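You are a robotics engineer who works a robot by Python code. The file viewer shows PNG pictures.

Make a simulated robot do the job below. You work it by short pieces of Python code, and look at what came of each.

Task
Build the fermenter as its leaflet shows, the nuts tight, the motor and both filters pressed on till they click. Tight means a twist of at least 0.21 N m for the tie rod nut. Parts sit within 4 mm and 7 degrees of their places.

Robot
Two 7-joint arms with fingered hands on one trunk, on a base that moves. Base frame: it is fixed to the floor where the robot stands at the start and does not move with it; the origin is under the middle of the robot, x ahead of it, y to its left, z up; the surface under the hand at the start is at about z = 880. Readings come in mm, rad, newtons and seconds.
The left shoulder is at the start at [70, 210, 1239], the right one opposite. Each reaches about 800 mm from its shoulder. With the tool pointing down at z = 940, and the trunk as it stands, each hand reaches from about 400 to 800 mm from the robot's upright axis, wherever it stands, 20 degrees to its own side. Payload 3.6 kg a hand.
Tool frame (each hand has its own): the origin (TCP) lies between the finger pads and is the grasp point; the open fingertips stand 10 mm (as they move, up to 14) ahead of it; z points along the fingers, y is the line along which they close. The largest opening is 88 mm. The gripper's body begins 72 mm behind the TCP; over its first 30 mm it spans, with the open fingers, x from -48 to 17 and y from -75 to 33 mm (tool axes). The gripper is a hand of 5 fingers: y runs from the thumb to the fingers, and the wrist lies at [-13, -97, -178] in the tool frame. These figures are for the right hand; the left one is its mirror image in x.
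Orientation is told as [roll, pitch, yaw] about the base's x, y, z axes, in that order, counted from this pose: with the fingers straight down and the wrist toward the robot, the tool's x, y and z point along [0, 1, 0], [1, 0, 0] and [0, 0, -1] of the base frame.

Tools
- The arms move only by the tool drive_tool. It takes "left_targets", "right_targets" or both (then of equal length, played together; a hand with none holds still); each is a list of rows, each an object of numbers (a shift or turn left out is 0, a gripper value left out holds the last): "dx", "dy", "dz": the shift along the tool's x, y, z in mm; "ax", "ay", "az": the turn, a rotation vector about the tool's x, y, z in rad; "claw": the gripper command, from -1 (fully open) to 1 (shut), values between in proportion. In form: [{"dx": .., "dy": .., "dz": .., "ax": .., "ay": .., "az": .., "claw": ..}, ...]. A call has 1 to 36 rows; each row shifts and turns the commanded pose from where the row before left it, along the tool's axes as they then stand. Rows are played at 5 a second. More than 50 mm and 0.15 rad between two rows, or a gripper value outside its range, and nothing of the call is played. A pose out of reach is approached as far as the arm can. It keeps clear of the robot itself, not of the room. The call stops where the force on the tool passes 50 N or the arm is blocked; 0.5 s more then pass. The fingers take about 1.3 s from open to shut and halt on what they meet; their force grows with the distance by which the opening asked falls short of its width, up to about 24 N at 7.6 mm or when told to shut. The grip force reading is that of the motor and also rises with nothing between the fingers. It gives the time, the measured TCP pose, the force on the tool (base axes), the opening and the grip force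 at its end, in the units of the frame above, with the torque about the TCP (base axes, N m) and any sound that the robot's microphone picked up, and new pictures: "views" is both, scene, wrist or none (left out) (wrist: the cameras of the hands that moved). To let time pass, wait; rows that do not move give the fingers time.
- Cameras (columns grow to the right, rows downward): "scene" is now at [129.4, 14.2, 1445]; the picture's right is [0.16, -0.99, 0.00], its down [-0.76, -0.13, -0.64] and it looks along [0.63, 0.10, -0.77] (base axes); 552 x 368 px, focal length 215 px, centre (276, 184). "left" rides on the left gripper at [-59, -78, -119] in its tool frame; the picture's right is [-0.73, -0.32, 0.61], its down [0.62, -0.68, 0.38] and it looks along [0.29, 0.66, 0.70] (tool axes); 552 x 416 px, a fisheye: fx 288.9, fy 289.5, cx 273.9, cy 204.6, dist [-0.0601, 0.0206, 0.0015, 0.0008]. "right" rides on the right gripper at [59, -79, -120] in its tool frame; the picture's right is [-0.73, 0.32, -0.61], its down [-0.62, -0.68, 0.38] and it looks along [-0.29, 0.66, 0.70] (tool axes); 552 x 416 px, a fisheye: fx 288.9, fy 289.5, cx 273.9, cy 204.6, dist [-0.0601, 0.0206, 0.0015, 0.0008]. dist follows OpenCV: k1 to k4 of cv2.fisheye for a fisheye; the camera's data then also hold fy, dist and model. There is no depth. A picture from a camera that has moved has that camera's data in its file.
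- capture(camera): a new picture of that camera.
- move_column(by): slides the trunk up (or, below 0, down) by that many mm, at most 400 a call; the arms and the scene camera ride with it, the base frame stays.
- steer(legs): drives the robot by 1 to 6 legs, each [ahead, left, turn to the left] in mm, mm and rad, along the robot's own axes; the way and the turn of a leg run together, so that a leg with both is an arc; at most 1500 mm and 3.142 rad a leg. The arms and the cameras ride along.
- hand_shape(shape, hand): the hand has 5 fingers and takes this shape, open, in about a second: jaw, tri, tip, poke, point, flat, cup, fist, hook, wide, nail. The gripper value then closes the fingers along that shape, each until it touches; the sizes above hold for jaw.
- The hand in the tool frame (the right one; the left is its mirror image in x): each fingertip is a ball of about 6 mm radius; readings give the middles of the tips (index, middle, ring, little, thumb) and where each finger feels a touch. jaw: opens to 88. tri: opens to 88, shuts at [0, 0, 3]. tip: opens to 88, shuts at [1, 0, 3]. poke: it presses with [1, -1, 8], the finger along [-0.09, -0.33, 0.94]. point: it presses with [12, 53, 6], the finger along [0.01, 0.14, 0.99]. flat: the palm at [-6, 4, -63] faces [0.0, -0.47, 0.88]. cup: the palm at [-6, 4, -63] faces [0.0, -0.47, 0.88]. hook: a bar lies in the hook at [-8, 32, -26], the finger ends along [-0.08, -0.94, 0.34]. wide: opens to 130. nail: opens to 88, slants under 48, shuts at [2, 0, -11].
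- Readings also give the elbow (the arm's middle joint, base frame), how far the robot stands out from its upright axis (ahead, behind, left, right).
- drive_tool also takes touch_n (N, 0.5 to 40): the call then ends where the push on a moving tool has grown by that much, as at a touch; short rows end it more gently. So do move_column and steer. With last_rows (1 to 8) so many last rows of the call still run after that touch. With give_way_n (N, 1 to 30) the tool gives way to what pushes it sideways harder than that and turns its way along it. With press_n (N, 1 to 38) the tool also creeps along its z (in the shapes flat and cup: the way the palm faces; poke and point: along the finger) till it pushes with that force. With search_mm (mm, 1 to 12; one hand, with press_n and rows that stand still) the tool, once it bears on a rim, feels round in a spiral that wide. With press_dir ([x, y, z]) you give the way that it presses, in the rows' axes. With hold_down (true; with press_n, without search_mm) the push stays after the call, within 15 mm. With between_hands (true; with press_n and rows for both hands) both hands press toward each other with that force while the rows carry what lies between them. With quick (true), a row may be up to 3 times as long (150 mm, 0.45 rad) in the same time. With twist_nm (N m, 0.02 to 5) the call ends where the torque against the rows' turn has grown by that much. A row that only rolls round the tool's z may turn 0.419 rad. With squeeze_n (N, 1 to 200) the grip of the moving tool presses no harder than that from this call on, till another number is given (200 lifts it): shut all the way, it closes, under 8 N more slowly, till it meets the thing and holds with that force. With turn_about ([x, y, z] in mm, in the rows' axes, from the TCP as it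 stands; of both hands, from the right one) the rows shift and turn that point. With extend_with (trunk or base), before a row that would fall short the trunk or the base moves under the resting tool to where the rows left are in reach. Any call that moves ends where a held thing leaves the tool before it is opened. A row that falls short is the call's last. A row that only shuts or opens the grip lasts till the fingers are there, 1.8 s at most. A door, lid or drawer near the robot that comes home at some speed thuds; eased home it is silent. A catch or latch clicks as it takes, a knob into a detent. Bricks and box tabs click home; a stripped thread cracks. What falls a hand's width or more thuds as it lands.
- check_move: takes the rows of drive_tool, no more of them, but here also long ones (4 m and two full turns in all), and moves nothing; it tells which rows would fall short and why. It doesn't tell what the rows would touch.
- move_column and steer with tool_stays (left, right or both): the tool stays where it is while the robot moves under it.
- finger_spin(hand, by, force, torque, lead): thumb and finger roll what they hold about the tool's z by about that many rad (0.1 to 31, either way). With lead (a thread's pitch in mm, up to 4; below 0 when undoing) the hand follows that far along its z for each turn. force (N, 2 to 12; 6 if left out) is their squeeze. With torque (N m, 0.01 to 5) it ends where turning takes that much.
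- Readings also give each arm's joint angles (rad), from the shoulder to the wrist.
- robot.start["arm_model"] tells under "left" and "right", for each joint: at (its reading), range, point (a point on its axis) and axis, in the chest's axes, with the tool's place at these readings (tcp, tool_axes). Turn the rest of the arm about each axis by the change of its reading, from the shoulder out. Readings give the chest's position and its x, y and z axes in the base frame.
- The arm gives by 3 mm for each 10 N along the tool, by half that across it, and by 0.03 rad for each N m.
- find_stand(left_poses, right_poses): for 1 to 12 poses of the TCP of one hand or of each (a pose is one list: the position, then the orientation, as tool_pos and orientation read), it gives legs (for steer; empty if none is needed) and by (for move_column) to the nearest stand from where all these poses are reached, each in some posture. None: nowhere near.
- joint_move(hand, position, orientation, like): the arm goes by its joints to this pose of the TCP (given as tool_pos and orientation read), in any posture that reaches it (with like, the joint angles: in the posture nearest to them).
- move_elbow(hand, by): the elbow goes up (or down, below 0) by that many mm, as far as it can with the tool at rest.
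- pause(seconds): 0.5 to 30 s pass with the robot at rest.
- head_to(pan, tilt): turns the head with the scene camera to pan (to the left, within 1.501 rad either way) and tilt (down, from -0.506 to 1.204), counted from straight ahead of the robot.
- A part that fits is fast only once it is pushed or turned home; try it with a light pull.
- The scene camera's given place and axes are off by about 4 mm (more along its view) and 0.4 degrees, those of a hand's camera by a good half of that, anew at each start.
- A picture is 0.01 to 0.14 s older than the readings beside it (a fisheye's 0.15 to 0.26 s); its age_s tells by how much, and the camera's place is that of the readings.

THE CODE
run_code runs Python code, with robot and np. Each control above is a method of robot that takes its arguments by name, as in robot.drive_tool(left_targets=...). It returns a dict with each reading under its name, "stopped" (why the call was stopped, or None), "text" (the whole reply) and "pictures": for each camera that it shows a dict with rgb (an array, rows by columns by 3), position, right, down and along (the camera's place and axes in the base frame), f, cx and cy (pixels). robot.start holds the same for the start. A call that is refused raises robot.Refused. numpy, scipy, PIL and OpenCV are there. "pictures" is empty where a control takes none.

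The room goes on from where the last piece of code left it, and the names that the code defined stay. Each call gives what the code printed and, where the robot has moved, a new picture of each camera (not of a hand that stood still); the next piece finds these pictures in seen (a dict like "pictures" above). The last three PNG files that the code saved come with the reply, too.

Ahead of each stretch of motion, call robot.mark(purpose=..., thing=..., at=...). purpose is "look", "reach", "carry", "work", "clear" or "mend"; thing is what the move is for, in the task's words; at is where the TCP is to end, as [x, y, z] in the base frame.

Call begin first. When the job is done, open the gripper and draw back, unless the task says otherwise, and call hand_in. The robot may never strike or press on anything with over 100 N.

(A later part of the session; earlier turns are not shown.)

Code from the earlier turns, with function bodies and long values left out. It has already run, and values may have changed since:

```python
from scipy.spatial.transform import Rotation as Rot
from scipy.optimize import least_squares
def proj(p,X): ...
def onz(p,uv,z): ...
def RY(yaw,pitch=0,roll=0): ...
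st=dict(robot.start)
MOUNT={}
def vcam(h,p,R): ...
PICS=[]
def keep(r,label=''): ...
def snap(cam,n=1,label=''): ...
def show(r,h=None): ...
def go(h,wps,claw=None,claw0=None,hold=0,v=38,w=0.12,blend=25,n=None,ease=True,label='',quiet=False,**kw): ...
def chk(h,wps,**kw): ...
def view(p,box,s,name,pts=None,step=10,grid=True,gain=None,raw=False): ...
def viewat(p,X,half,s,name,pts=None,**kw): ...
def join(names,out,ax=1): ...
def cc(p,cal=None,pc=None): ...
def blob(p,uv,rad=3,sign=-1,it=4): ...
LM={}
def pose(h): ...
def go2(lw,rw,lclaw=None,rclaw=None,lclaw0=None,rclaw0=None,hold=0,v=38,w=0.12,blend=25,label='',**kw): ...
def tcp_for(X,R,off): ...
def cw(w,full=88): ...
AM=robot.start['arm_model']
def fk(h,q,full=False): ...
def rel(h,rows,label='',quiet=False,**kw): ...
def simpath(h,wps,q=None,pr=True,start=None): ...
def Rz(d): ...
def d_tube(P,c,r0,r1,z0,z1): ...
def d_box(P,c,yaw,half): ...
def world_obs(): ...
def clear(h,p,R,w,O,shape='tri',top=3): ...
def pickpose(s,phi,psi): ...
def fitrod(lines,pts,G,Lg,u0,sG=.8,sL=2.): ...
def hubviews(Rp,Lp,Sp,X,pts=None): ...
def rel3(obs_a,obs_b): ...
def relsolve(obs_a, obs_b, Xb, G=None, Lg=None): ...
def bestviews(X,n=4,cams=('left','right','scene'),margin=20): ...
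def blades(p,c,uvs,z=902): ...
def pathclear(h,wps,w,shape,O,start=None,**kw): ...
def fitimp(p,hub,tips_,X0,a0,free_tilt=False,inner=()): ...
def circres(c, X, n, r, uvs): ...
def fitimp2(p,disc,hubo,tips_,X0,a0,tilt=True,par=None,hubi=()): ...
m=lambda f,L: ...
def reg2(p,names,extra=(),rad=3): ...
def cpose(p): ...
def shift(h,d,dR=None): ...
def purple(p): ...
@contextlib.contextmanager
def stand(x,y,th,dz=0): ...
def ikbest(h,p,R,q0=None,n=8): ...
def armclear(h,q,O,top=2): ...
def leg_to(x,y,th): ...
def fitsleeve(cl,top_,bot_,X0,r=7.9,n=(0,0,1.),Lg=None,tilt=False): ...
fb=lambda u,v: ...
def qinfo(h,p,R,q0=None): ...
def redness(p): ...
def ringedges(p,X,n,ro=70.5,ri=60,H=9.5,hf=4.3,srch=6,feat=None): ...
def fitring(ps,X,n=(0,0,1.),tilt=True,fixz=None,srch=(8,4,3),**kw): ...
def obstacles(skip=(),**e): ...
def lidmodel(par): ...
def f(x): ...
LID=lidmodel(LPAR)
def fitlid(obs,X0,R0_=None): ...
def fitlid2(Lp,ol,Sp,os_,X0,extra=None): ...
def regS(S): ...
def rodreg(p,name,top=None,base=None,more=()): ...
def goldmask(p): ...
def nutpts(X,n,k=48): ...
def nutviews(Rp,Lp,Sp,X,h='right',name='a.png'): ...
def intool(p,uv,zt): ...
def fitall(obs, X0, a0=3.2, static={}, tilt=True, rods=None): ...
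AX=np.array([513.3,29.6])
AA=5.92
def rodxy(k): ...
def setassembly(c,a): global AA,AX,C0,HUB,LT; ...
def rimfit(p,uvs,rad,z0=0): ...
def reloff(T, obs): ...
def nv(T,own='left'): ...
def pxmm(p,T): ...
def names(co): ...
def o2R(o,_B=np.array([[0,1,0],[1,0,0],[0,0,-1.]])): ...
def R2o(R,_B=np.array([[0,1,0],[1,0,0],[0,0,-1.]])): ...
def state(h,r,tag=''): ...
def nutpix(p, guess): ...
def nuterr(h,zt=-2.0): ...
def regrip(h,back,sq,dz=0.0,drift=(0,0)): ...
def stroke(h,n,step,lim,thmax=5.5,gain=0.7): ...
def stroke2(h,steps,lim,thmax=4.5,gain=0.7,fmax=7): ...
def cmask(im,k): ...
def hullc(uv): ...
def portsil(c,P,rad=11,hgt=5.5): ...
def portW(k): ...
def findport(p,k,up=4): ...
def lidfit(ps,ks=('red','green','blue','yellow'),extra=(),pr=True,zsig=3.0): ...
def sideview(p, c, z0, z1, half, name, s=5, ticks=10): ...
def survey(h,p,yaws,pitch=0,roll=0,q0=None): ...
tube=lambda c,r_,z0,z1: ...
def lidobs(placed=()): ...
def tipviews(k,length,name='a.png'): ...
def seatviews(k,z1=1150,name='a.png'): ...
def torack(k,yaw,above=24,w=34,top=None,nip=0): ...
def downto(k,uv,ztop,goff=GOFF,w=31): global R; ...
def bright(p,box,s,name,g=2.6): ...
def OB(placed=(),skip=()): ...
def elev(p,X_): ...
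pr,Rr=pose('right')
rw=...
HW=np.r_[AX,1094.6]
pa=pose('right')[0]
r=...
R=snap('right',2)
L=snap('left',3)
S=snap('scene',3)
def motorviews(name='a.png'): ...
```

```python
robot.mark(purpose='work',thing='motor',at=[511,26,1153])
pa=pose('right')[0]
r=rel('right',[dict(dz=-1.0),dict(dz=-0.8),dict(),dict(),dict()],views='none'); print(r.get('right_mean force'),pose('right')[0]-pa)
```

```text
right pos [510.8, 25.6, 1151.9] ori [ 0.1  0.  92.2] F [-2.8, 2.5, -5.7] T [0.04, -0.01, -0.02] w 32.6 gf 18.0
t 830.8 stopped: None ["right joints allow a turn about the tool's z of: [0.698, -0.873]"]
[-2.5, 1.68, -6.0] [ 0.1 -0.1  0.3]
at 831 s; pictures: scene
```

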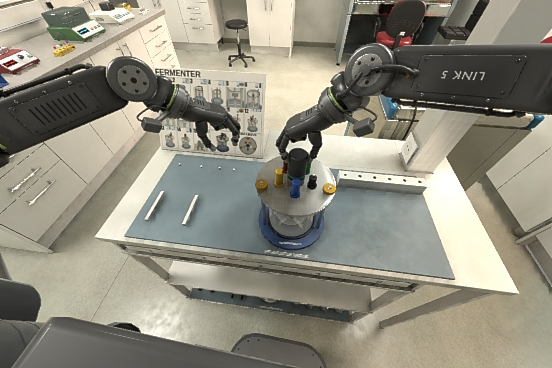

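```python
PLACED=['red','yellow','blue','black','green','motor']
nm=[]
for k in ('orange','white'):
    X_=LM[k]-[0,0,12]
    cand=sorted([(b[0]/np.cos(np.radians(elev(PICS[b[1]],X_)))**1.5,b[1]) for b in bestviews(X_,400,margin=25)])[:4]; print(cand)
    for j,(s_,i) in enumerate(cand):
        print(k,i,PICS[i]['cam'],sideview(PICS[i],LM[k],870,930,24,f'a{k}{j}.png',s=9,ticks=5))
    join([f'a{k}{j}.png' for j in range(4)],k+'.png')
join(['orange.png','white.png'],'a.png',ax=0)
```

```text
[(np.float64(1.100777223122423), 95), (np.float64(1.121844600037911), 96), (np.float64(1.1225703007595311), 94), (np.float64(1.161436316660859), 108)]
orange 95 right 39.04149361057807
orange 96 right 39.31555201296317
orange 94 right 39.3493965981268
orange 108 right 32.17361528726854
[(np.float64(0.9821013780714185), 160), (np.float64(1.2588751951248889), 95), (np.float64(1.2628570120076092), 94), (np.float64(1.2637162750100868), 96)]
white 160 right 43.71069187162325
white 95 right 27.21910802956113
white 94 right 27.454708835029596
white 96 right 27.503311334181884
at 831 s; pictures: a.png
```

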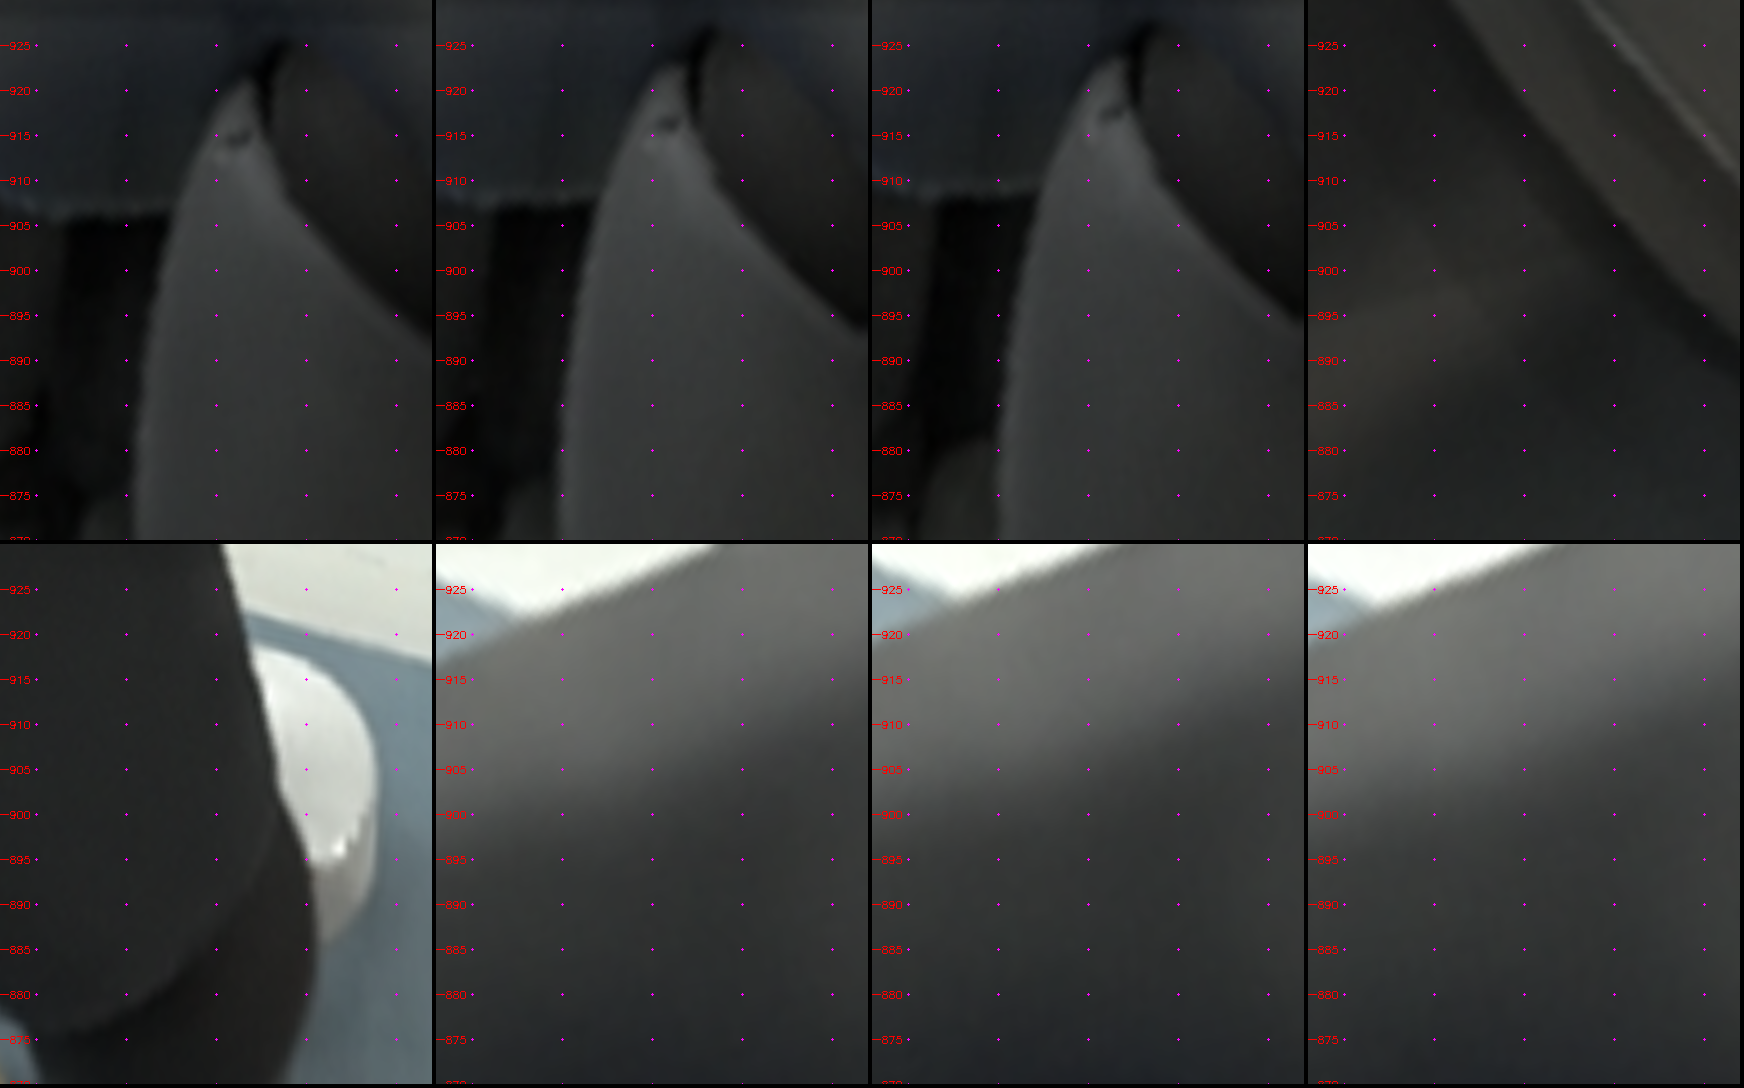

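```python
for k in ('orange','white'):
    X_=LM[k]-[0,0,8]; cand=[]
    for b in bestviews(X_,500,margin=18):
        p=PICS[b[1]]; px=p['rgb'][b[4]-1:b[4]+2,b[3]-1:b[3]+2].reshape(-1,3).mean(0)
        good=(px[0]>1.5*px[2] and px[0]>110) if k=='orange' else px.min()>150
        if good and 'f32' in p: cand.append((round(b[0]/np.cos(np.radians(elev(p,X_)))**2,2),b[1]))
    cand=sorted(cand); sel=[]
    for s_,i in cand:
        if all(np.linalg.norm(np.array(PICS[i]['position'])-PICS[j]['position'])>15 for j in sel): sel.append(i)
    sel=sel[:4]
    for j,i in enumerate(sel): print(k,i,PICS[i]['cam'],sideview(PICS[i],LM[k],870,930,24,f'a{k}{j}.png',s=9,ticks=5))
    join([f'a{k}{j}.png' for j in range(len(sel))],k+'.png')
join(['orange.png','white.png'],'a.png',ax=0)
```

```text
orange 145 right 17.552799320852078
orange 147 right 21.51100158322804
orange 346 right 33.64130474791748
orange 20 left 24.04286010027886
white 107 left 26.252466017352173
white 66 right 29.99589454534885
white 145 right 14.235012420509799
white 75 right 30.163642667371445
at 831 s; pictures: a.png
```

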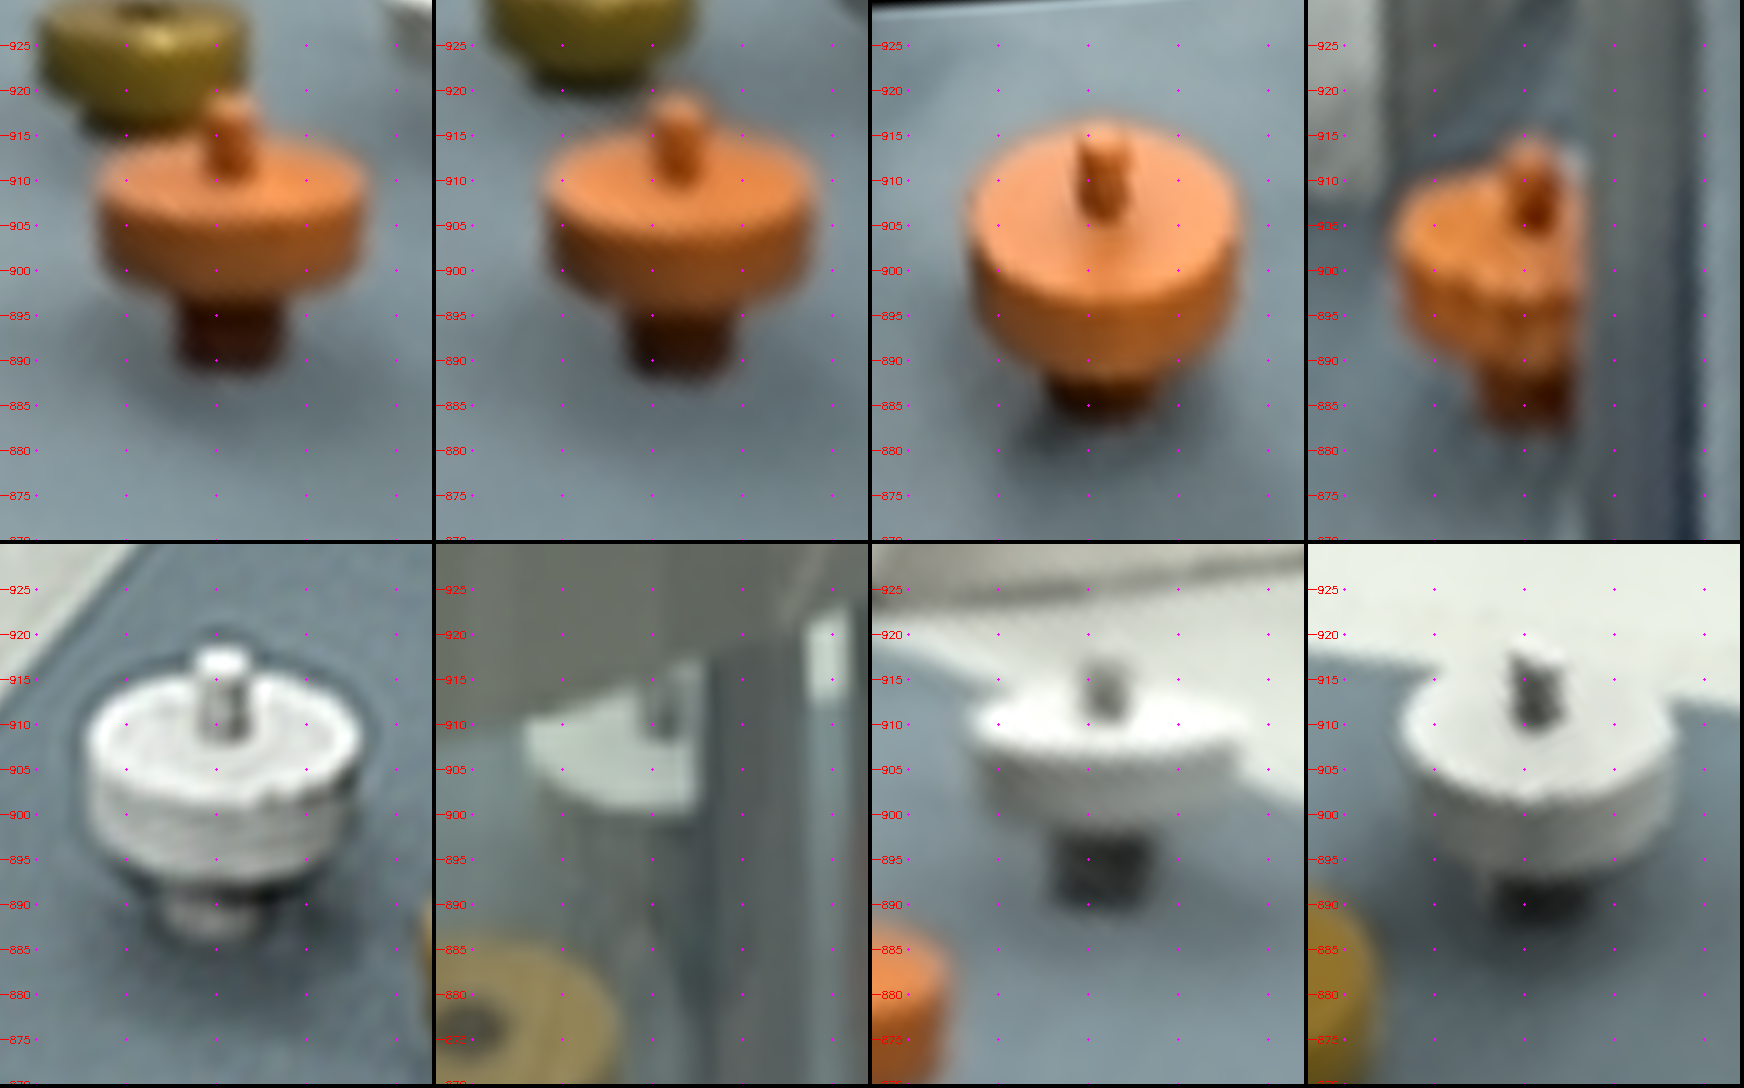

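```python
def RB(yaw,beta=0,gam=0): return RY(yaw)@Rot.from_rotvec([0,np.radians(beta),0]).as_matrix()@Rot.from_rotvec([np.radians(gam),0,0]).as_matrix()
_OB2=OB
def OB(placed=(),skip=()):
    O=_OB2(placed,skip)
    if 'motor' in placed: O['in motor']=tube(AX,20.8,1075,1165)
    if 'black' in placed and 'in black' not in skip: O['in black']=tube(portW('black'),8.3,1080,1104)
    O['mat']=lambda P:P[:,2]-887.
    if 'white' in placed: O['on white']=tube(portW('black'),15,1115,1124); O['nip white']=tube(portW('black'),3,1115,1132)
    for k in skip: O.pop(k,None)
    return O
limR=np.array(AM['right']['range'])
def ikm(h,p,R_,q0):
    # IK that prefers the middle of the joint ranges
    lim=np.array(AM[h]['range']); mid_=lim.mean(1); half=(lim[:,1]-lim[:,0])/2
    def f(q):
        a,B_=fk(h,q); mg=np.minimum(q-lim[:,0],lim[:,1]-q)
        return np.r_[a-p,200*Rot.from_matrix(B_@R_.T).as_rotvec(),2.0*np.maximum(0,0.7-mg)]
    s=least_squares(f,np.clip(q0,lim[:,0]+1e-3,lim[:,1]-1e-3),bounds=(lim[:,0],lim[:,1])); q=s.x; mg=np.minimum(q-lim[:,0],lim[:,1]-q)
    return q,np.linalg.norm(s.fun[:6]),mg.min(),mg.argmin()+1
qA=np.array([1.6,0.7,-1.6,1.8,1.4,-0.9,0.6]); qB=np.array([1.95,0.7,-2.0,1.7,-0.8,0.9,2.2])
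FW=np.r_[portW('black')[:2],1119.3]
print('white place')
for yaw in (-35,-25,-12,0):
    for beta in (0,20,35,50):
        R_=RB(yaw,beta); p_=tcp_for(FW,R_,[1,0,3]); c_w=clear('right',p_,R_,38,OB(PLACED,skip=['in black','nip black']),'tip',1)[0]
        out=[]
        for q0 in (qA,qB):
            q,e_,mg,j=ikm('right',p_,R_,q0); out.append(f"{q.round(1)} {'X' if e_>1 else round(mg,2)}/j{j}")
        print(yaw,beta,c_w,*out)
```

```text
white place
-35 0 (3.6, 'in motor', [5, -31, -47]) [ 2.4  0.  -2.2  1.9  1.7 -1.2  2.3] 0.19/j6 [ 2.4  0.  -2.2  1.9  1.7 -1.2  2.3] 0.19/j6
-35 20 (9.4, 'in blue', [1, -27, -3]) [ 2.3  0.2 -2.2  2.2  1.3 -1.2  2.7] 0.24/j6 [ 2.3  0.2 -2.2  2.2  1.3 -1.2  2.7] 0.24/j6
-35 35 (9.9, 'in blue', [1, -27, -3]) [ 2.   0.4 -2.   2.3  0.9 -1.4  2.9] 0.03/j6 [ 2.   0.4 -2.   2.3  0.9 -1.4  2.9] 0.03/j6
-35 50 (10.2, 'in blue', [0, -25, 2]) [ 1.9  0.6 -2.   2.4  0.5 -1.4  3. ] X/j6 [ 1.9  0.6 -2.   2.4  0.5 -1.4  3. ] X/j6
-25 0 (8.6, 'in motor', [5, -31, -47]) [ 2.4  0.1 -2.2  2.   1.6 -1.2  2.2] 0.24/j6 [ 2.4  0.1 -2.2  2.   1.6 -1.2  2.2] 0.24/j6
-25 20 (12.8, 'in blue', [1, -27, -3]) [ 2.3  0.3 -2.2  2.2  1.2 -1.1  2.6] 0.3/j6 [ 2.3  0.3 -2.2  2.2  1.2 -1.1  2.6] 0.3/j6
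-25 35 (13.1, 'in blue', [0, -25, 2]) [ 2.   0.6 -2.   2.3  0.8 -1.3  2.7] 0.15/j6 [ 2.   0.6 -2.   2.3  0.8 -1.3  2.7] 0.15/j6
-25 50 (13.1, 'in blue', [0, -25, 2]) [ 1.5  0.8 -1.6  2.4  0.4 -1.4  2.6] 0.06/j6 [ 1.5  0.8 -1.6  2.4  0.4 -1.4  2.6] 0.06/j6
-12 0 (7.5, 'in green', [5, 36, -10]) [ 2.3  0.2 -2.2  2.   1.4 -1.1  2. ] 0.31/j6 [ 2.3  0.2 -2.2  2.   1.4 -1.1  2. ] 0.31/j6
-12 20 (11.1, 'in green', [5, 35, -6]) [ 2.2  0.4 -2.2  2.2  1.1 -1.   2.3] 0.29/j4 [ 2.2  0.4 -2.2  2.2  1.1 -1.   2.3] 0.29/j4
-12 35 (13.7, 'in green', [5, 35, -6]) [ 1.9  0.7 -2.   2.3  0.8 -1.   2.4] 0.19/j4 [ 1.9  0.7 -2.   2.3  0.8 -1.   2.4] 0.19/j4
-12 50 (15.6, 'in green', [3, 25, 2]) [ 1.6  0.9 -1.7  2.4  0.5 -1.   2.4] 0.14/j4 [ 1.6  0.9 -1.7  2.4  0.5 -1.   2.4] 0.14/j4
0 0 (0.5, 'in green', [5, 36, -10]) [ 2.3  0.3 -2.2  2.1  1.3 -1.   1.9] 0.38/j3 [ 2.3  0.3 -2.2  2.1  1.3 -1.   1.9] 0.38/j3
0 20 (4.2, 'in green', [5, 35, -6]) [ 2.1  0.6 -2.1  2.2  1.  -1.   2. ] 0.3/j4 [ 2.1  0.6 -2.1  2.2  1.  -1.   2. ] 0.3/j4
0 35 (6.5, 'in green', [5, 35, -6]) [ 1.9  0.8 -1.9  2.3  0.8 -0.8  2.1] 0.24/j4 [ 1.9  0.8 -1.9  2.3  0.8 -0.8  2.1] 0.24/j4
0 50 (8.8, 'in green', [5, 35, -6]) [ 1.7  0.9 -1.9  2.3  0.6 -0.6  2.3] 0.23/j4 [ 1.7  0.9 -1.9  2.3  0.6 -0.6  2.3] 0.23/j4
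at 831 s; pictures: none, as the robot has not moved
```

```python
FP=np.r_[LM['white'][:2],902.3]
O_=OB(PLACED,skip=['white'])
for beta in (0,15,25):
    for yaw in (0,15,30,45,60,75):
        R_=RB(yaw,beta); p_=tcp_for(FP,R_,[1,0,3]); O2={k:v for k,v in O_.items() if k!='mat'}
        c_w=min(clear('right',p_+[0,0,dz],R_,44,O2,'tip',1)[0] for dz in (0,30,60))
        out=[]
        for q0 in (np.array([1.4,0.5,-1.6,1.0,1.6,-0.7,0.4]),np.array([1.7,0.5,-2.1,1.1,-0.7,0.6,2.3])):
            q,e_,mg,j=ikm('right',p_,R_,q0); out.append(f"{q.round(1)} {'X' if e_>1 else round(mg,2)}/j{j} arm {armclear('right',q,O2,1)[0][0]}")
        print(beta,yaw,c_w[:2],*out)
```

```text
0 0 (-39.9, 'lid') [ 1.4  0.1 -1.9  0.9  1.  -0.8  1.2] 0.45/j2 arm -36.1 [ 1.4  0.1 -1.9  0.9  1.  -0.8  1.2] 0.45/j2 arm -36.1
0 15 (-25.1, 'lid') [ 1.3  0.1 -1.7  0.9  1.  -0.7  0.8] 0.53/j2 arm -22.7 [ 1.3  0.1 -1.7  0.9  1.  -0.7  0.8] 0.53/j2 arm -22.7
0 30 (-17.3, 'lid') [ 1.2  0.1 -1.6  0.8  1.2 -0.7  0.3] 0.55/j2 arm -3.5 [ 1.5 -0.1 -2.6  0.7 -0.6  0.3  3. ] X/j7 arm 8.0
0 45 (-17.1, 'lid') [ 1.2  0.1 -1.6  0.7  1.6 -0.7 -0.3] 0.52/j2 arm 15.6 [ 1.4  0.1 -2.   0.7 -1.1  0.5  2.8] 0.18/j7 arm 17.6
0 60 (2.0, 'lid') [ 1.3 -0.1 -1.7  0.3  2.2 -0.8 -1. ] 0.25/j4 arm 20.0 [ 1.3 -0.1 -1.8  0.3 -0.9  0.8  2.2] 0.26/j4 arm 20.2
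0 75 (27.6, 'lid') [ 1.3 -0.1 -1.6  0.2  2.2 -0.9 -1.3] X/j4 arm 23.2 [ 1.3 -0.1 -1.6  0.2 -1.   0.9  1.9] X/j4 arm 23.2
15 0 (-19.5, 'lid') [ 1.2  0.2 -1.6  1.   0.9 -0.7  1.2] 0.61/j2 arm -16.5 [ 1.2  0.2 -1.6  1.   0.9 -0.7  1.2] 0.61/j2 arm -16.5
15 15 (-7.2, 'lid') [ 1.2  0.2 -1.6  0.9  1.2 -0.6  0.6] 0.61/j2 arm 10.2 [ 1.5  0.  -2.6  0.8 -0.3  0.2  3. ] X/j3 arm 21.0
15 30 (0.7, 'lid') [ 1.2  0.1 -1.6  0.6  1.7 -0.6 -0.1] 0.54/j2 arm 30.2 [ 1.4  0.1 -2.2  0.6 -0.7  0.5  2.9] 0.11/j7 arm 31.3
15 45 (17.1, 'lid') [ 1.2 -0.1 -1.6  0.2  2.1 -0.8 -0.7] X/j4 arm 26.1 [ 1.3 -0.1 -1.7  0.2 -0.8  0.8  2.4] X/j4 arm 26.1
15 60 (38.3, 'lid') [ 1.3 -0.1 -1.5  0.2  2.2 -1.  -1. ] X/j4 arm 31.6 [ 1.3 -0.1 -1.6  0.2 -0.9  0.9  2.2] X/j4 arm 31.6
15 75 (50.9, 'orange') [ 1.3 -0.1 -1.5  0.2  2.2 -1.1 -1.2] X/j4 arm 34.2 [ 1.3 -0.1 -1.7  0.2 -0.8  1.   1.9] X/j4 arm 34.2
25 0 (-1.8, 'lid') [ 1.2  0.3 -1.6  1.   1.  -0.6  1.2] 0.67/j2 arm 4.9 [ 1.2  0.3 -1.6  1.   1.  -0.6  1.2] 0.67/j2 arm 4.9
25 15 (6.2, 'lid') [ 1.2  0.2 -1.6  0.8  1.6 -0.5  0.4] 0.63/j2 arm 33.8 [ 1.5  0.1 -2.6  0.8  0.1  0.2  2.7] 0.01/j3 arm 30.6
25 30 (21.8, 'lid') [ 1.2  0.  -1.6  0.4  2.2 -0.7 -0.4] 0.33/j4 arm 39.3 [ 1.3  0.  -1.9  0.4 -0.6  0.7  2.6] 0.33/j4 arm 40.0
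25 45 (41.9, 'lid') [ 1.2 -0.  -1.4  0.2  2.2 -0.9 -0.8] X/j4 arm 37.2 [ 1.2 -0.  -1.6  0.2 -0.8  0.9  2.4] X/j4 arm 37.2
25 60 (46.1, 'orange') [ 1.2 -0.  -1.4  0.2  2.2 -1.  -0.9] X/j4 arm 40.2 [ 1.2 -0.  -1.5  0.2 -1.   1.   2.2] X/j4 arm 40.2
25 75 (52.8, 'orange') [ 1.3 -0.  -1.5  0.2  2.2 -1.1 -1.1] X/j4 arm 40.3 [ 1.3 -0.  -1.5  0.2 -0.9  1.1  2. ] X/j4 arm 40.3
at 831 s; pictures: none, as the robot has not moved
```

```python
O2={k:v for k,v in OB(PLACED,skip=['white']).items() if k!='mat'}; OP=OB(PLACED,skip=['in black','nip black'])
for yaw in (-28,-22,-16,-10):
    print(yaw,clear('right',tcp_for(FW,RB(yaw),[0,0,3]),RB(yaw),37,OP,'tri',3))
for bx,by,bth,dz in ((41,-2,1.2,0),(80,-2,1.2,0),(80,-40,1.2,0),(80,30,1.2,0),(80,-2,10,0),(80,-2,-8,0)):
    with stand(bx,by,bth,dz):
        s_=f'{bx},{by},{bth}: '
        for yaw in (62,72):
            R_=RB(yaw); p_=tcp_for(FP,R_,[0,0,3]); q,e_,mg,j=ikm('right',p_,R_,np.array([1.5,0.3,-1.9,0.8,-0.8,0.8,2.1]))
            s_+=f"pick{yaw} {'X' if e_>1 else round(mg,2)}/j{j} arm {armclear('right',q,O2,1)[0][0]} hand {min(clear('right',p_+[0,0,z],R_,44,O2,'tri',1)[0][0] for z in (0,30,60))} | "
        R_=RB(-20); 
        for z in (0,30):
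            q,e_,mg,j=ikm('right',tcp_for(FW+[0,0,z],R_,[0,0,3]),R_,qA); s_+=f"place {'X' if e_>1 else round(mg,2)}/j{j} "
        print(s_,q.round(2),fk('right',q,True)[2][3].round())
```

```text
-28 [(6.1, 'in motor', [5, -31, -47]), (10.1, 'in blue', [2, -31, -12]), (13.5, 'in green', [8, 34, -6])]
-22 [(9.1, 'in motor', [5, -31, -47]), (9.9, 'in green', [8, 36, -10]), (11.7, 'in blue', [2, -31, -12])]
-16 [(6.1, 'in green', [8, 36, -10]), (11.9, 'in motor', [5, -29, -51]), (13.3, 'nip green', [8, 38, -18])]
-10 [(2.6, 'in green', [8, 36, -10]), (9.4, 'nip green', [8, 38, -18]), (14.5, 'in motor', [5, -29, -51])]
41,-2,1.2: pick62 0.26/j4 arm 21.8 hand 4.2 | pick72 X/j4 arm 22.1 hand 21.3 | place 0.27/j6 place 0.25/j6  [ 2.41  0.14 -2.19  1.99  1.6  -1.16  2.06] [ 334. -228. 1482.]
80,-2,1.2: pick62 0.5/j7 arm 46.5 hand 4.2 | pick72 0.56/j2 arm 53.1 hand 21.3 | place 0.26/j6 place 0.24/j6  [ 2.47  0.14 -2.16  2.12  1.63 -1.17  2.16] [ 358. -225. 1496.]
80,-40,1.2: pick62 0.47/j7 arm 46.8 hand 4.2 | pick72 0.44/j2 arm 52.3 hand 21.3 | place 0.25/j6 place 0.23/j6  [ 2.45  0.02 -2.12  2.01  1.69 -1.18  2.16] [ 361. -228. 1493.]
80,30,1.2: pick62 0.54/j7 arm 45.6 hand 4.2 | pick72 0.65/j2 arm 52.3 hand 21.3 | place 0.27/j6 place 0.25/j6  [ 2.49  0.23 -2.2   2.2   1.58 -1.17  2.15] [ 354. -224. 1496.]
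80,-2,10: pick62 0.34/j7 arm 51.8 hand 4.2 | pick72 0.66/j7 arm 63.2 hand 21.3 | place 0.23/j6 place 0.21/j6  [ 2.53  0.27 -2.24  2.24  1.62 -1.21  2.24] [ 382. -226. 1501.]
80,-2,-8: pick62 0.23/j2 arm 26.8 hand 4.2 | pick72 X/j2 arm 24.2 hand 21.3 | place 0.29/j6 place 0.28/j6  [ 2.43 -0.01 -2.08  1.99  1.64 -1.14  2.07] [ 333. -224. 1488.]
at 831 s; pictures: none, as the robot has not moved
```

```python
robot.mark(purpose='clear',thing='motor',at=[520,15,1200])
r=rel('right',[dict(claw=cw(52))],views='none',quiet=True)
pr,Rr=pose('right')
r=go('right',[(pr+[1,1,28],Rr),(pr+[25,-12,52],RY(88))],claw=cw(52),views='none',quiet=True)
robot.mark(purpose='reach',thing='white filter',at=[709,4,905])
lg=leg_to(80,-0.5,1.2); print(lg)
r=keep(robot.steer(legs=[lg])); show(r); print(r['robot x, y, heading'])
R=snap('right',3); L=snap('left',3); S=snap('scene',3)
xl=lidfit([R],ks=(),extra=[]) if False else None
sideview(L,HW,1060,1185,60,'a2.png',s=6); sideview(S,HW,1060,1185,60,'a3.png',s=6); join(['a2.png','a3.png'],'a.png')
```

```text
[41.503587809991195, -0.24965337649997826, 0.0009439510239319521]
left pos [571.2, 205.9, 1145.8] ori [ -0.1  -8.3 -59.9] F [-0.6, 0.6, 0.2] T [-0.04, 0.05, 0.0] w 36.5 gf 0.0
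right pos [576.3, 15.2, 1207.3] ori [ 0.3  0.1 88.2] F [-0.1, 0.7, -0.5] T [-0.02, 0.02, 0.02] w 51.4 gf 0.1
t 836.3 stopped: None []
[78.4, -5.1, 0.02]
at 836 s; pictures: scene, right, left, a.png
```

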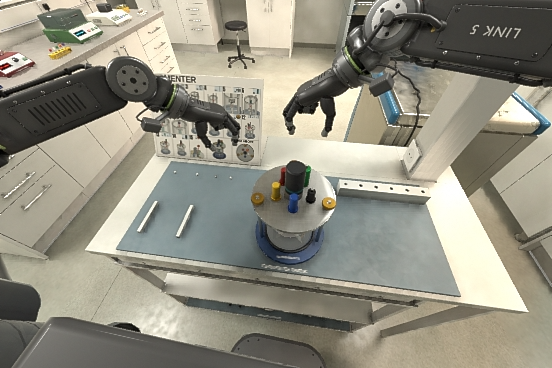

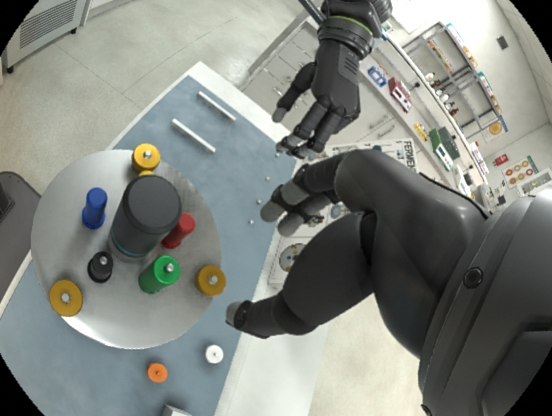

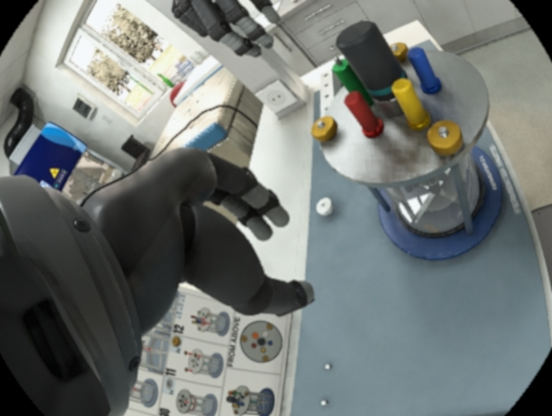

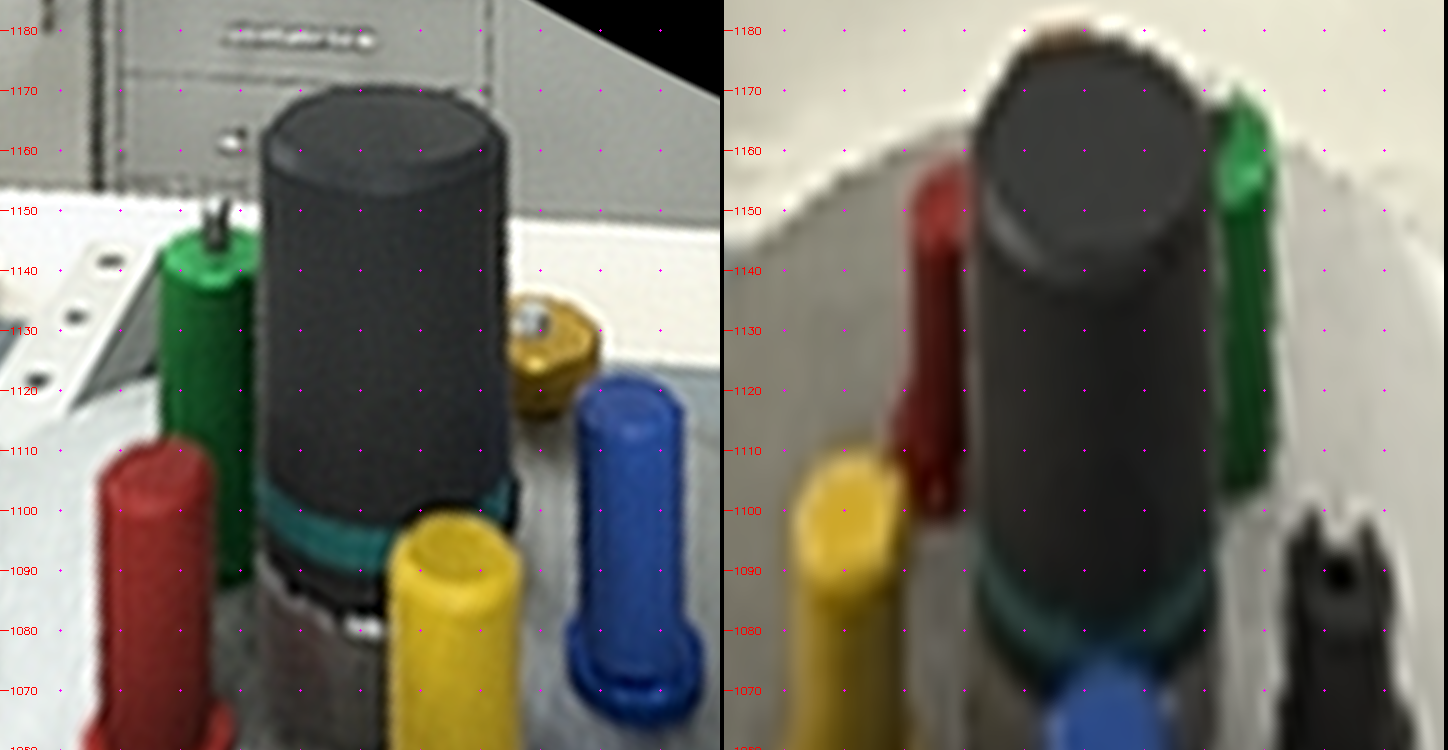

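```python
names_=['white','orange','dot1','dot2','dot3','shaft hole']
P_=np.array([LM[k] for k in names_]); Q_=np.array([np.r_[rodxy(k),1093.6] for k in('far','left','right')]+[np.r_[portW('black')[:2],1113],np.r_[portW('green')[:2],1139.5],np.r_[AX,1164.5]])
print(proj(cc(R),P_).round(1),proj(cc(R),Q_).round(1))
view(R,(40,135,290,400),4,'a.png',np.vstack([P_,Q_]))
view(R,(135,335,235,395),9,'b.png',P_)
```

```text
[[217.  353.3]
 [159.7 372.5]
 [278.6 155.1]
 [269.5 178.5]
 [252.7 221.8]
 [182.  424.7]] [[216.6 279.6]
 [150.6 155. ]
 [ 69.9 297.6]
 [107.9 260.6]
 [176.6 267. ]
 [160.4 202.2]]
at 836 s; pictures: a.png, b.png
```

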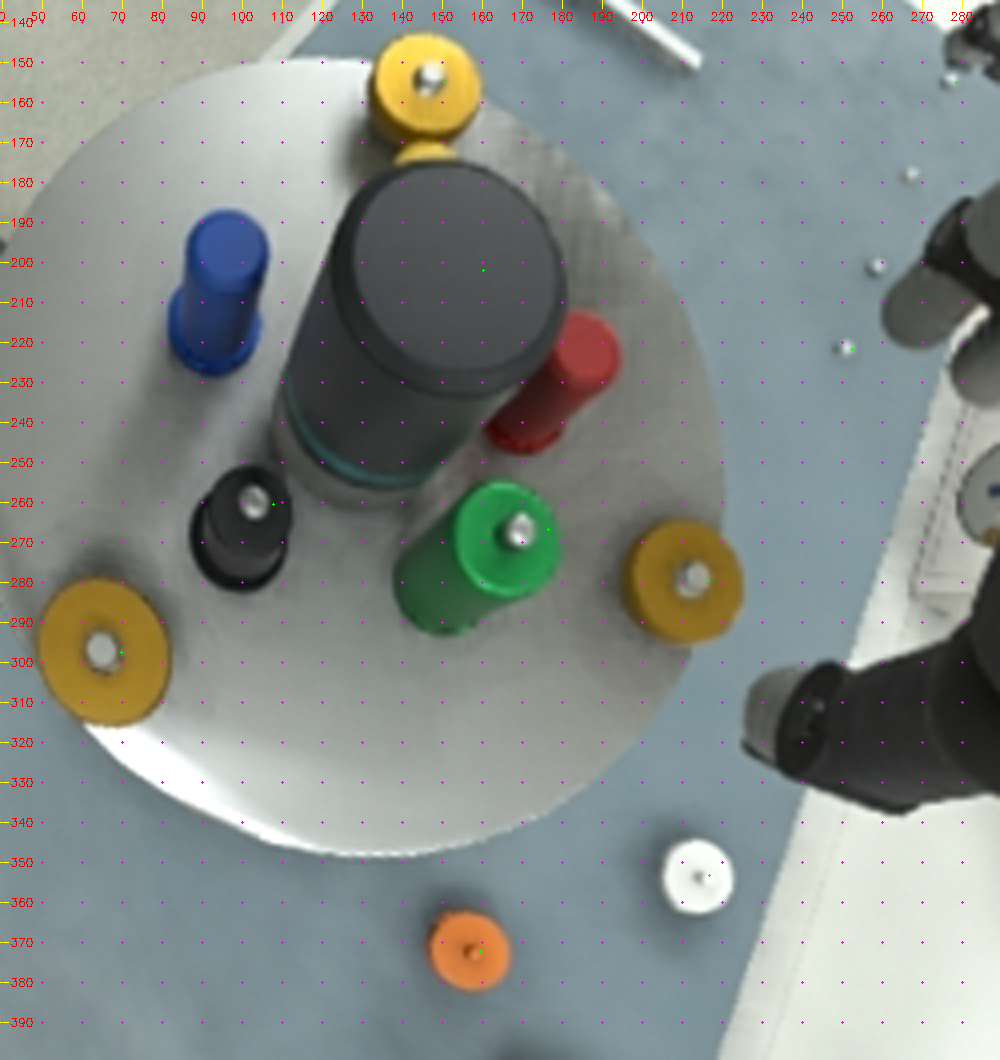

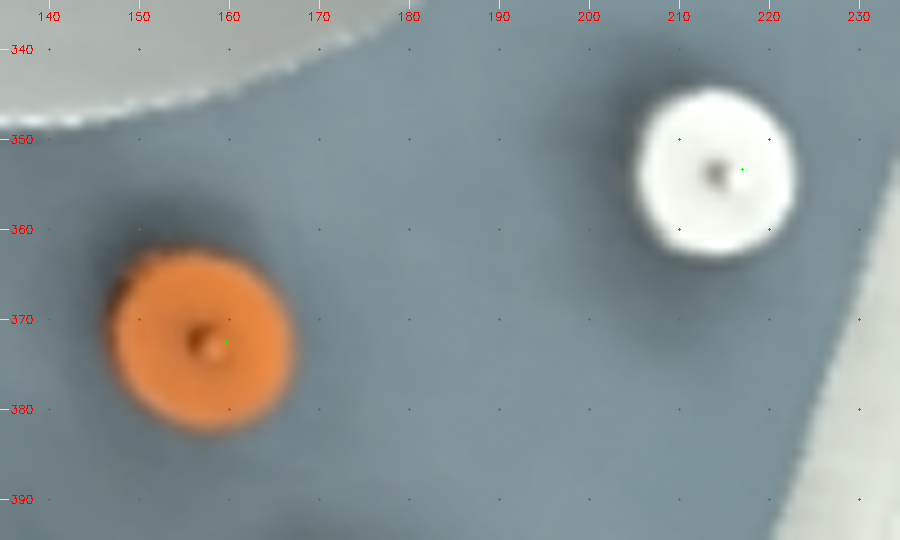

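```python
Rtop=R
for k,uv,z in (('nip black',(103.3,259.5),1113),('nip green',(169.7,266.7),1139.5),('rf',(213,279),1093.6),('rl',(147.3,153.8),1093.6),('rr',(64.8,297),1093.6),('mtop',(154.3,201.5),1164.5),('btop',(96.3,196.3),1120),('rtop',(185,221.5),1120)):
    LM[k]=onz(cc(R),uv,z); print(k,LM[k].round(1))
c3=(LM['rf']+LM['rl']+LM['rr'])/3; off=Rz(AA)@(LID['far']+LID['left']+LID['right'])/3; print(c3-off)
setassembly((c3-off)[:2],AA); HW=np.r_[AX,1094.6]
WF=onz(cc(R),(216,354.2),914); OF=onz(cc(R),(158.6,372.9),914); print(WF,OF,portW('black'),portW('green'))
r=keep(robot.hand_shape(shape='tri',hand='right')) if st['right_shape']!='tri' else None
pl,Rl=pose('left'); pr,Rr=pose('right')
lw=[(np.array([462,212,1140.]),RY(-60,-8))]
rw=[(np.array([690,-30,1150.]),RY(78)),(np.array([722,-12,1050.]),RY(74)),(np.array([WF[0]+4,WF[1]-4,965.]),RY(72)),(np.array([WF[0],WF[1],936.]),RY(72))]
O_=OB(PLACED); O_.pop('mat'); pathclear('right',rw,46,'tri',O_); pathclear('left',lw,37,'tri',O_); q=simpath('right',rw); print(armclear('right',q,O_)); simpath('left',lw)
chk('right',rw);
```

```text
nip black [ 500.8  -12.3 1113. ]
nip green [ 543.6    6.1 1139.5]
rf [ 591.6   36.6 1093.6]
rl [ 472.2  102.1 1093.6]
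rr [ 489.2  -53.5 1093.6]
mtop [ 509.1   26.9 1164.5]
btop [ 467.8   22.  1120. ]
rtop [ 538.7   54.  1120. ]
[ 509.08   27.57 1093.6 ]
[708.05   2.21 914.  ] [636.93 -66.78 914.  ] [ 500.66  -12.39 1080.55] [ 544.48    7.21 1080.55]
   white (18.4, 46, [708, 2, 936], [-7, 29, 2])
   lid (23.5, 46, [708, 2, 936], [66, -85, -130])
   gasket (51.0, 46, [708, 2, 936], [66, -85, -130])
   orange (53.8, 46, [708, 2, 936], [2, -36, -12])
   in motor (54.5, 0, [580, 14, 1206], [7, 29, 2])
   nut left (77.9, 14, [465, 212, 1140], [-8, 34, -6])
   rod left top (85.2, 14, [465, 212, 1140], [-8, 34, -6])
   lid (85.4, 8, [508, 209, 1142], [-7, 24, 2])
   in yellow (102.4, 11, [485, 211, 1141], [-8, 34, -6])
   in red (110.1, 5, [531, 208, 1144], [-8, 34, -6])
[ 690.  -30. 1150.] [ 1.87  0.38 -1.92  1.11 -0.76  1.    2.32] 0.0 0.0 elbow [ 441. -292. 1342.] cam [ 616.  -95. 1270.]
[ 722.  -12. 1050.] [ 1.66  0.25 -1.95  0.9  -0.78  0.89  2.25] 0.0 0.0 elbow [ 459. -253. 1282.] cam [ 644.  -71. 1170.]
[712.  -2. 965.] [ 1.52  0.22 -1.98  0.89 -0.81  0.73  2.23] 0.0 0.0 elbow [ 459. -245. 1237.] cam [ 632.  -58. 1084.]
[708.   2. 936.] [ 1.46  0.2  -1.98  0.85 -0.81  0.7   2.2 ] 0.0 0.0 elbow [ 458. -237. 1219.] cam [ 628.  -54. 1056.]
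[(70.3, 'lid'), (93.7, 'nut right')]
[ 462.  212. 1140.] [ 1.66  1.48 -1.51  2.32  1.88 -0.91 -0.29] 0.0 0.0 elbow [ 193.  514. 1271.] cam [ 364.  264. 1247.]
every row is in reach
right fingertips at the last pose, as now bent (base frame): [[713.0, 36.0, 931.0], [727.0, 31.0, 930.0], [729.0, -8.0, 981.0], [737.0, -13.0, 986.0], [700.0, -28.0, 932.0]]
at 836 s; pictures: scene
```

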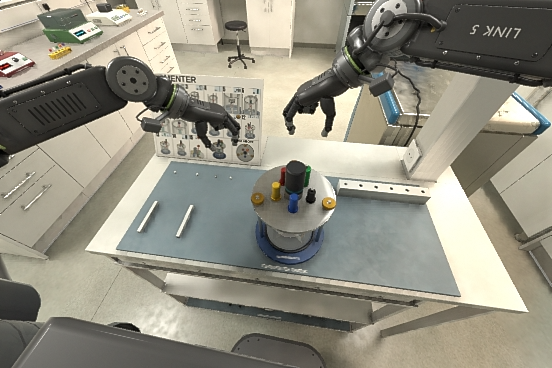

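```python
lw=[(np.array([448,208,1135.]),RY(-54,-6))]
q=simpath('left',lw); cam_=lw[0][0]+lw[0][1]@MOUNT['left'][0]; dd=cam_-LM['nip black']; print('dir',np.degrees(np.arctan2(dd[1],dd[0])),'elev',np.degrees(np.arctan2(dd[2],np.hypot(*dd[:2]))),proj(vcam('left',*lw[0]),np.array([LM['nip black'],LM['nip green']])))
chk('left',lw)
r=go2(lw,rw,rclaw=cw(46),rclaw0=cw(52),blend=25,hold=1,views='none')
R=snap('right',3); L=snap('left',3); S=snap('scene',3); pc,Rc=cpose(R); print(pc)
view(R,(186,215,306,335),7,'a1.png',np.array([WF,WF-[0,0,7.5]])); viewat(L,LM['nip black'],30,12,'a2.png',np.array([LM['nip black'],LM['nip green']])); join(['a1.png','a2.png'],'a.png')
```

```text
[ 448.  208. 1135.] [ 1.67  1.51 -1.52  2.41  1.73 -0.92 -0.07] 0.0 0.0 elbow [ 186.  515. 1271.] cam [ 347.  247. 1246.]
dir 120.70316482342919 elev 23.776834841112144 [[299.01  70.48]
 [251.7   79.41]]
every row is in reach
left fingertips at the last pose, as now bent (base frame): [[458.0, 183.0, 1133.0], [470.0, 191.0, 1134.0], [461.0, 227.0, 1180.0], [467.0, 235.0, 1185.0], [436.0, 227.0, 1129.0]]
left pos [450.9, 208.2, 1135.6] ori [  0.1  -6.2 -53.9] F [0.6, -0.3, -0.3] T [-0.03, -0.03, 0.01] w 36.5 gf 0.1
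right pos [708.4, 4.4, 933.3] ori [-0.1 -0.3 72. ] F [-0.4, -0.4, 0.3] T [0.0, -0.04, 0.0] w 46.0 gf 0.1
t 839.1 stopped: None ["left joints allow a turn about the tool's z of: [1.92, -0.175]", "right joints allow a turn about the tool's z of: [0.349, -0.349]"]
[709.39   1.13 934.77]
at 839 s; pictures: scene, right, left, a.png
```

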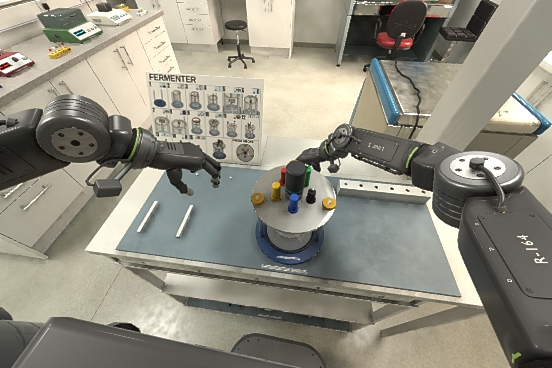

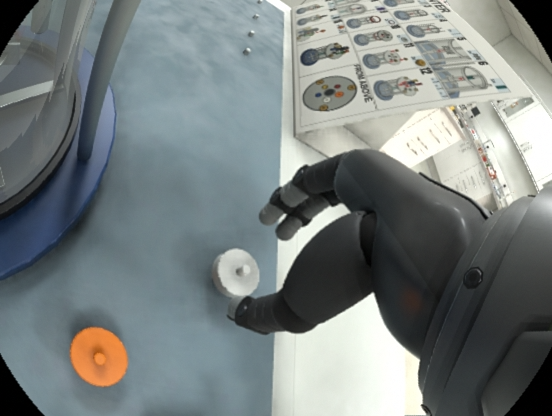

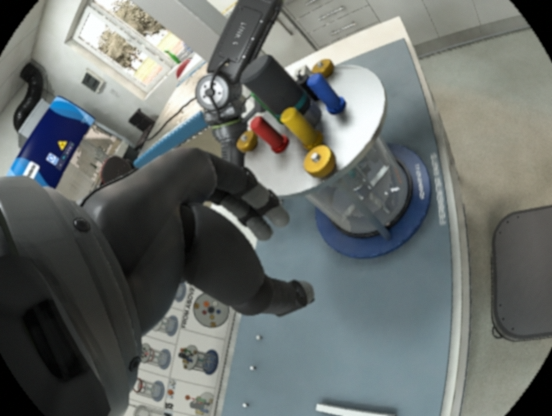

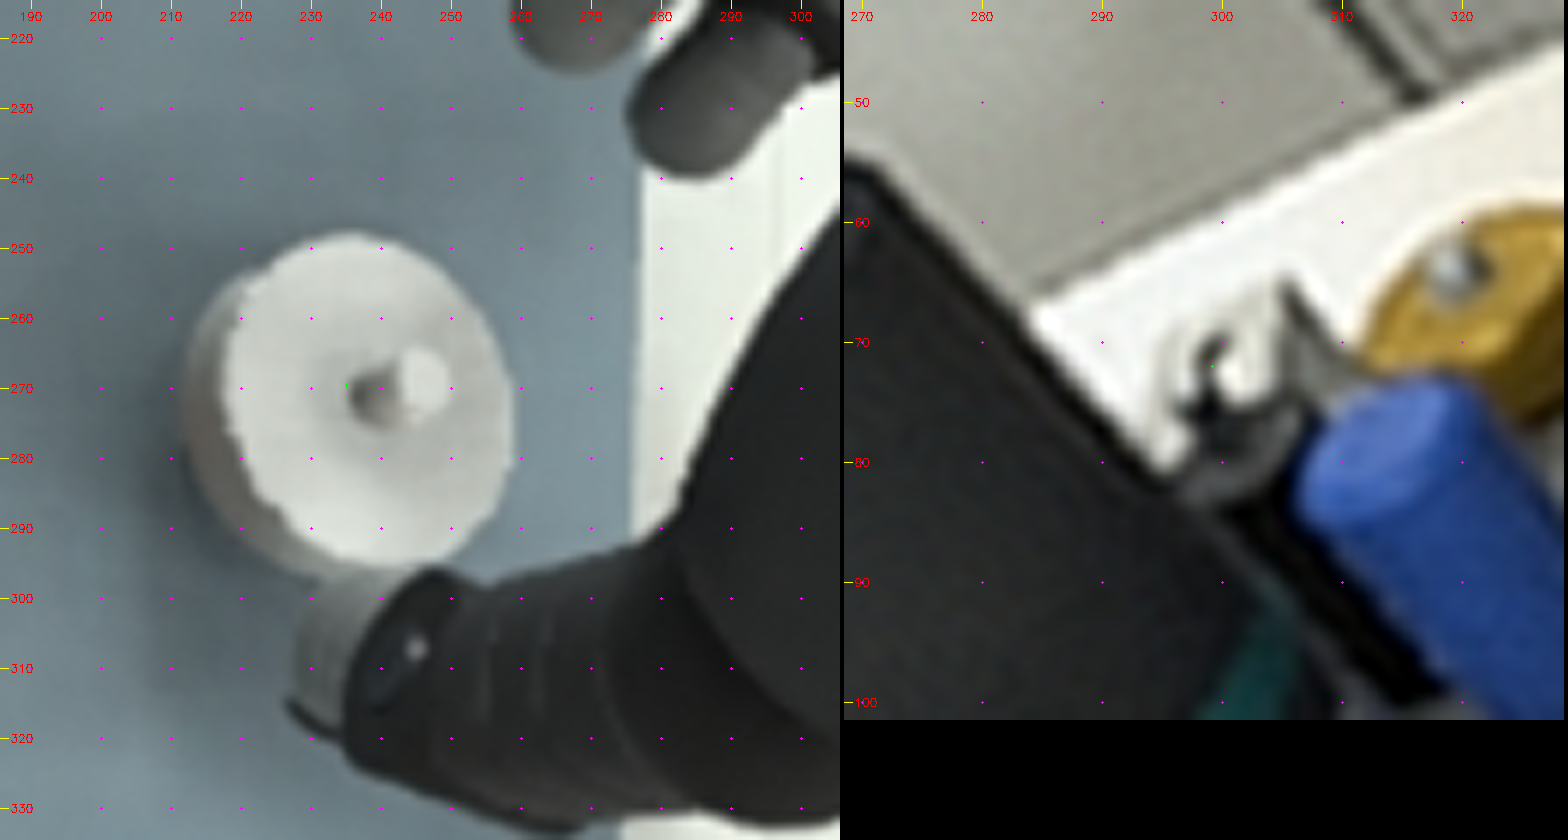

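```python
xw=rimfit(R,[(217.3,270),(219.5,258),(226,250.5),(236,247.8),(247,251.5),(255.5,261),(259,274),(257,286),(250,293.5),(240,295.6),(230,292),(221.5,284)],15.0,28)
print(proj(cc(R),np.array([LM['orange'],LM['dot3'],LM['dot2'],LM['dot1'],LM['white']])).round(1))
for k,g in (('dot3',(247,51)),('dot1',(255,15))): print(k,blob(R,g,4,1))
view(R,(65,320,135,395),10,'a1.png',np.array([LM['orange']])); view(R,(230,0,275,62),10,'a2.png',np.array([LM['dot3'],LM['dot2'],LM['dot1']])); join(['a1.png','a2.png'],'a.png')
```

```text
tool [-0.17 -0.45 25.36] rms 0.11 world [709.5   0.7 909.4]
[[ 97.7 352.1]
 [248.7  47.2]
 [257.2  13.6]
 [261.   -1.1]
 [243.1 264.3]]
dot3 (248.24, 49.0)
dot1 (257.0, 14.62)
at 839 s; pictures: a.png
```

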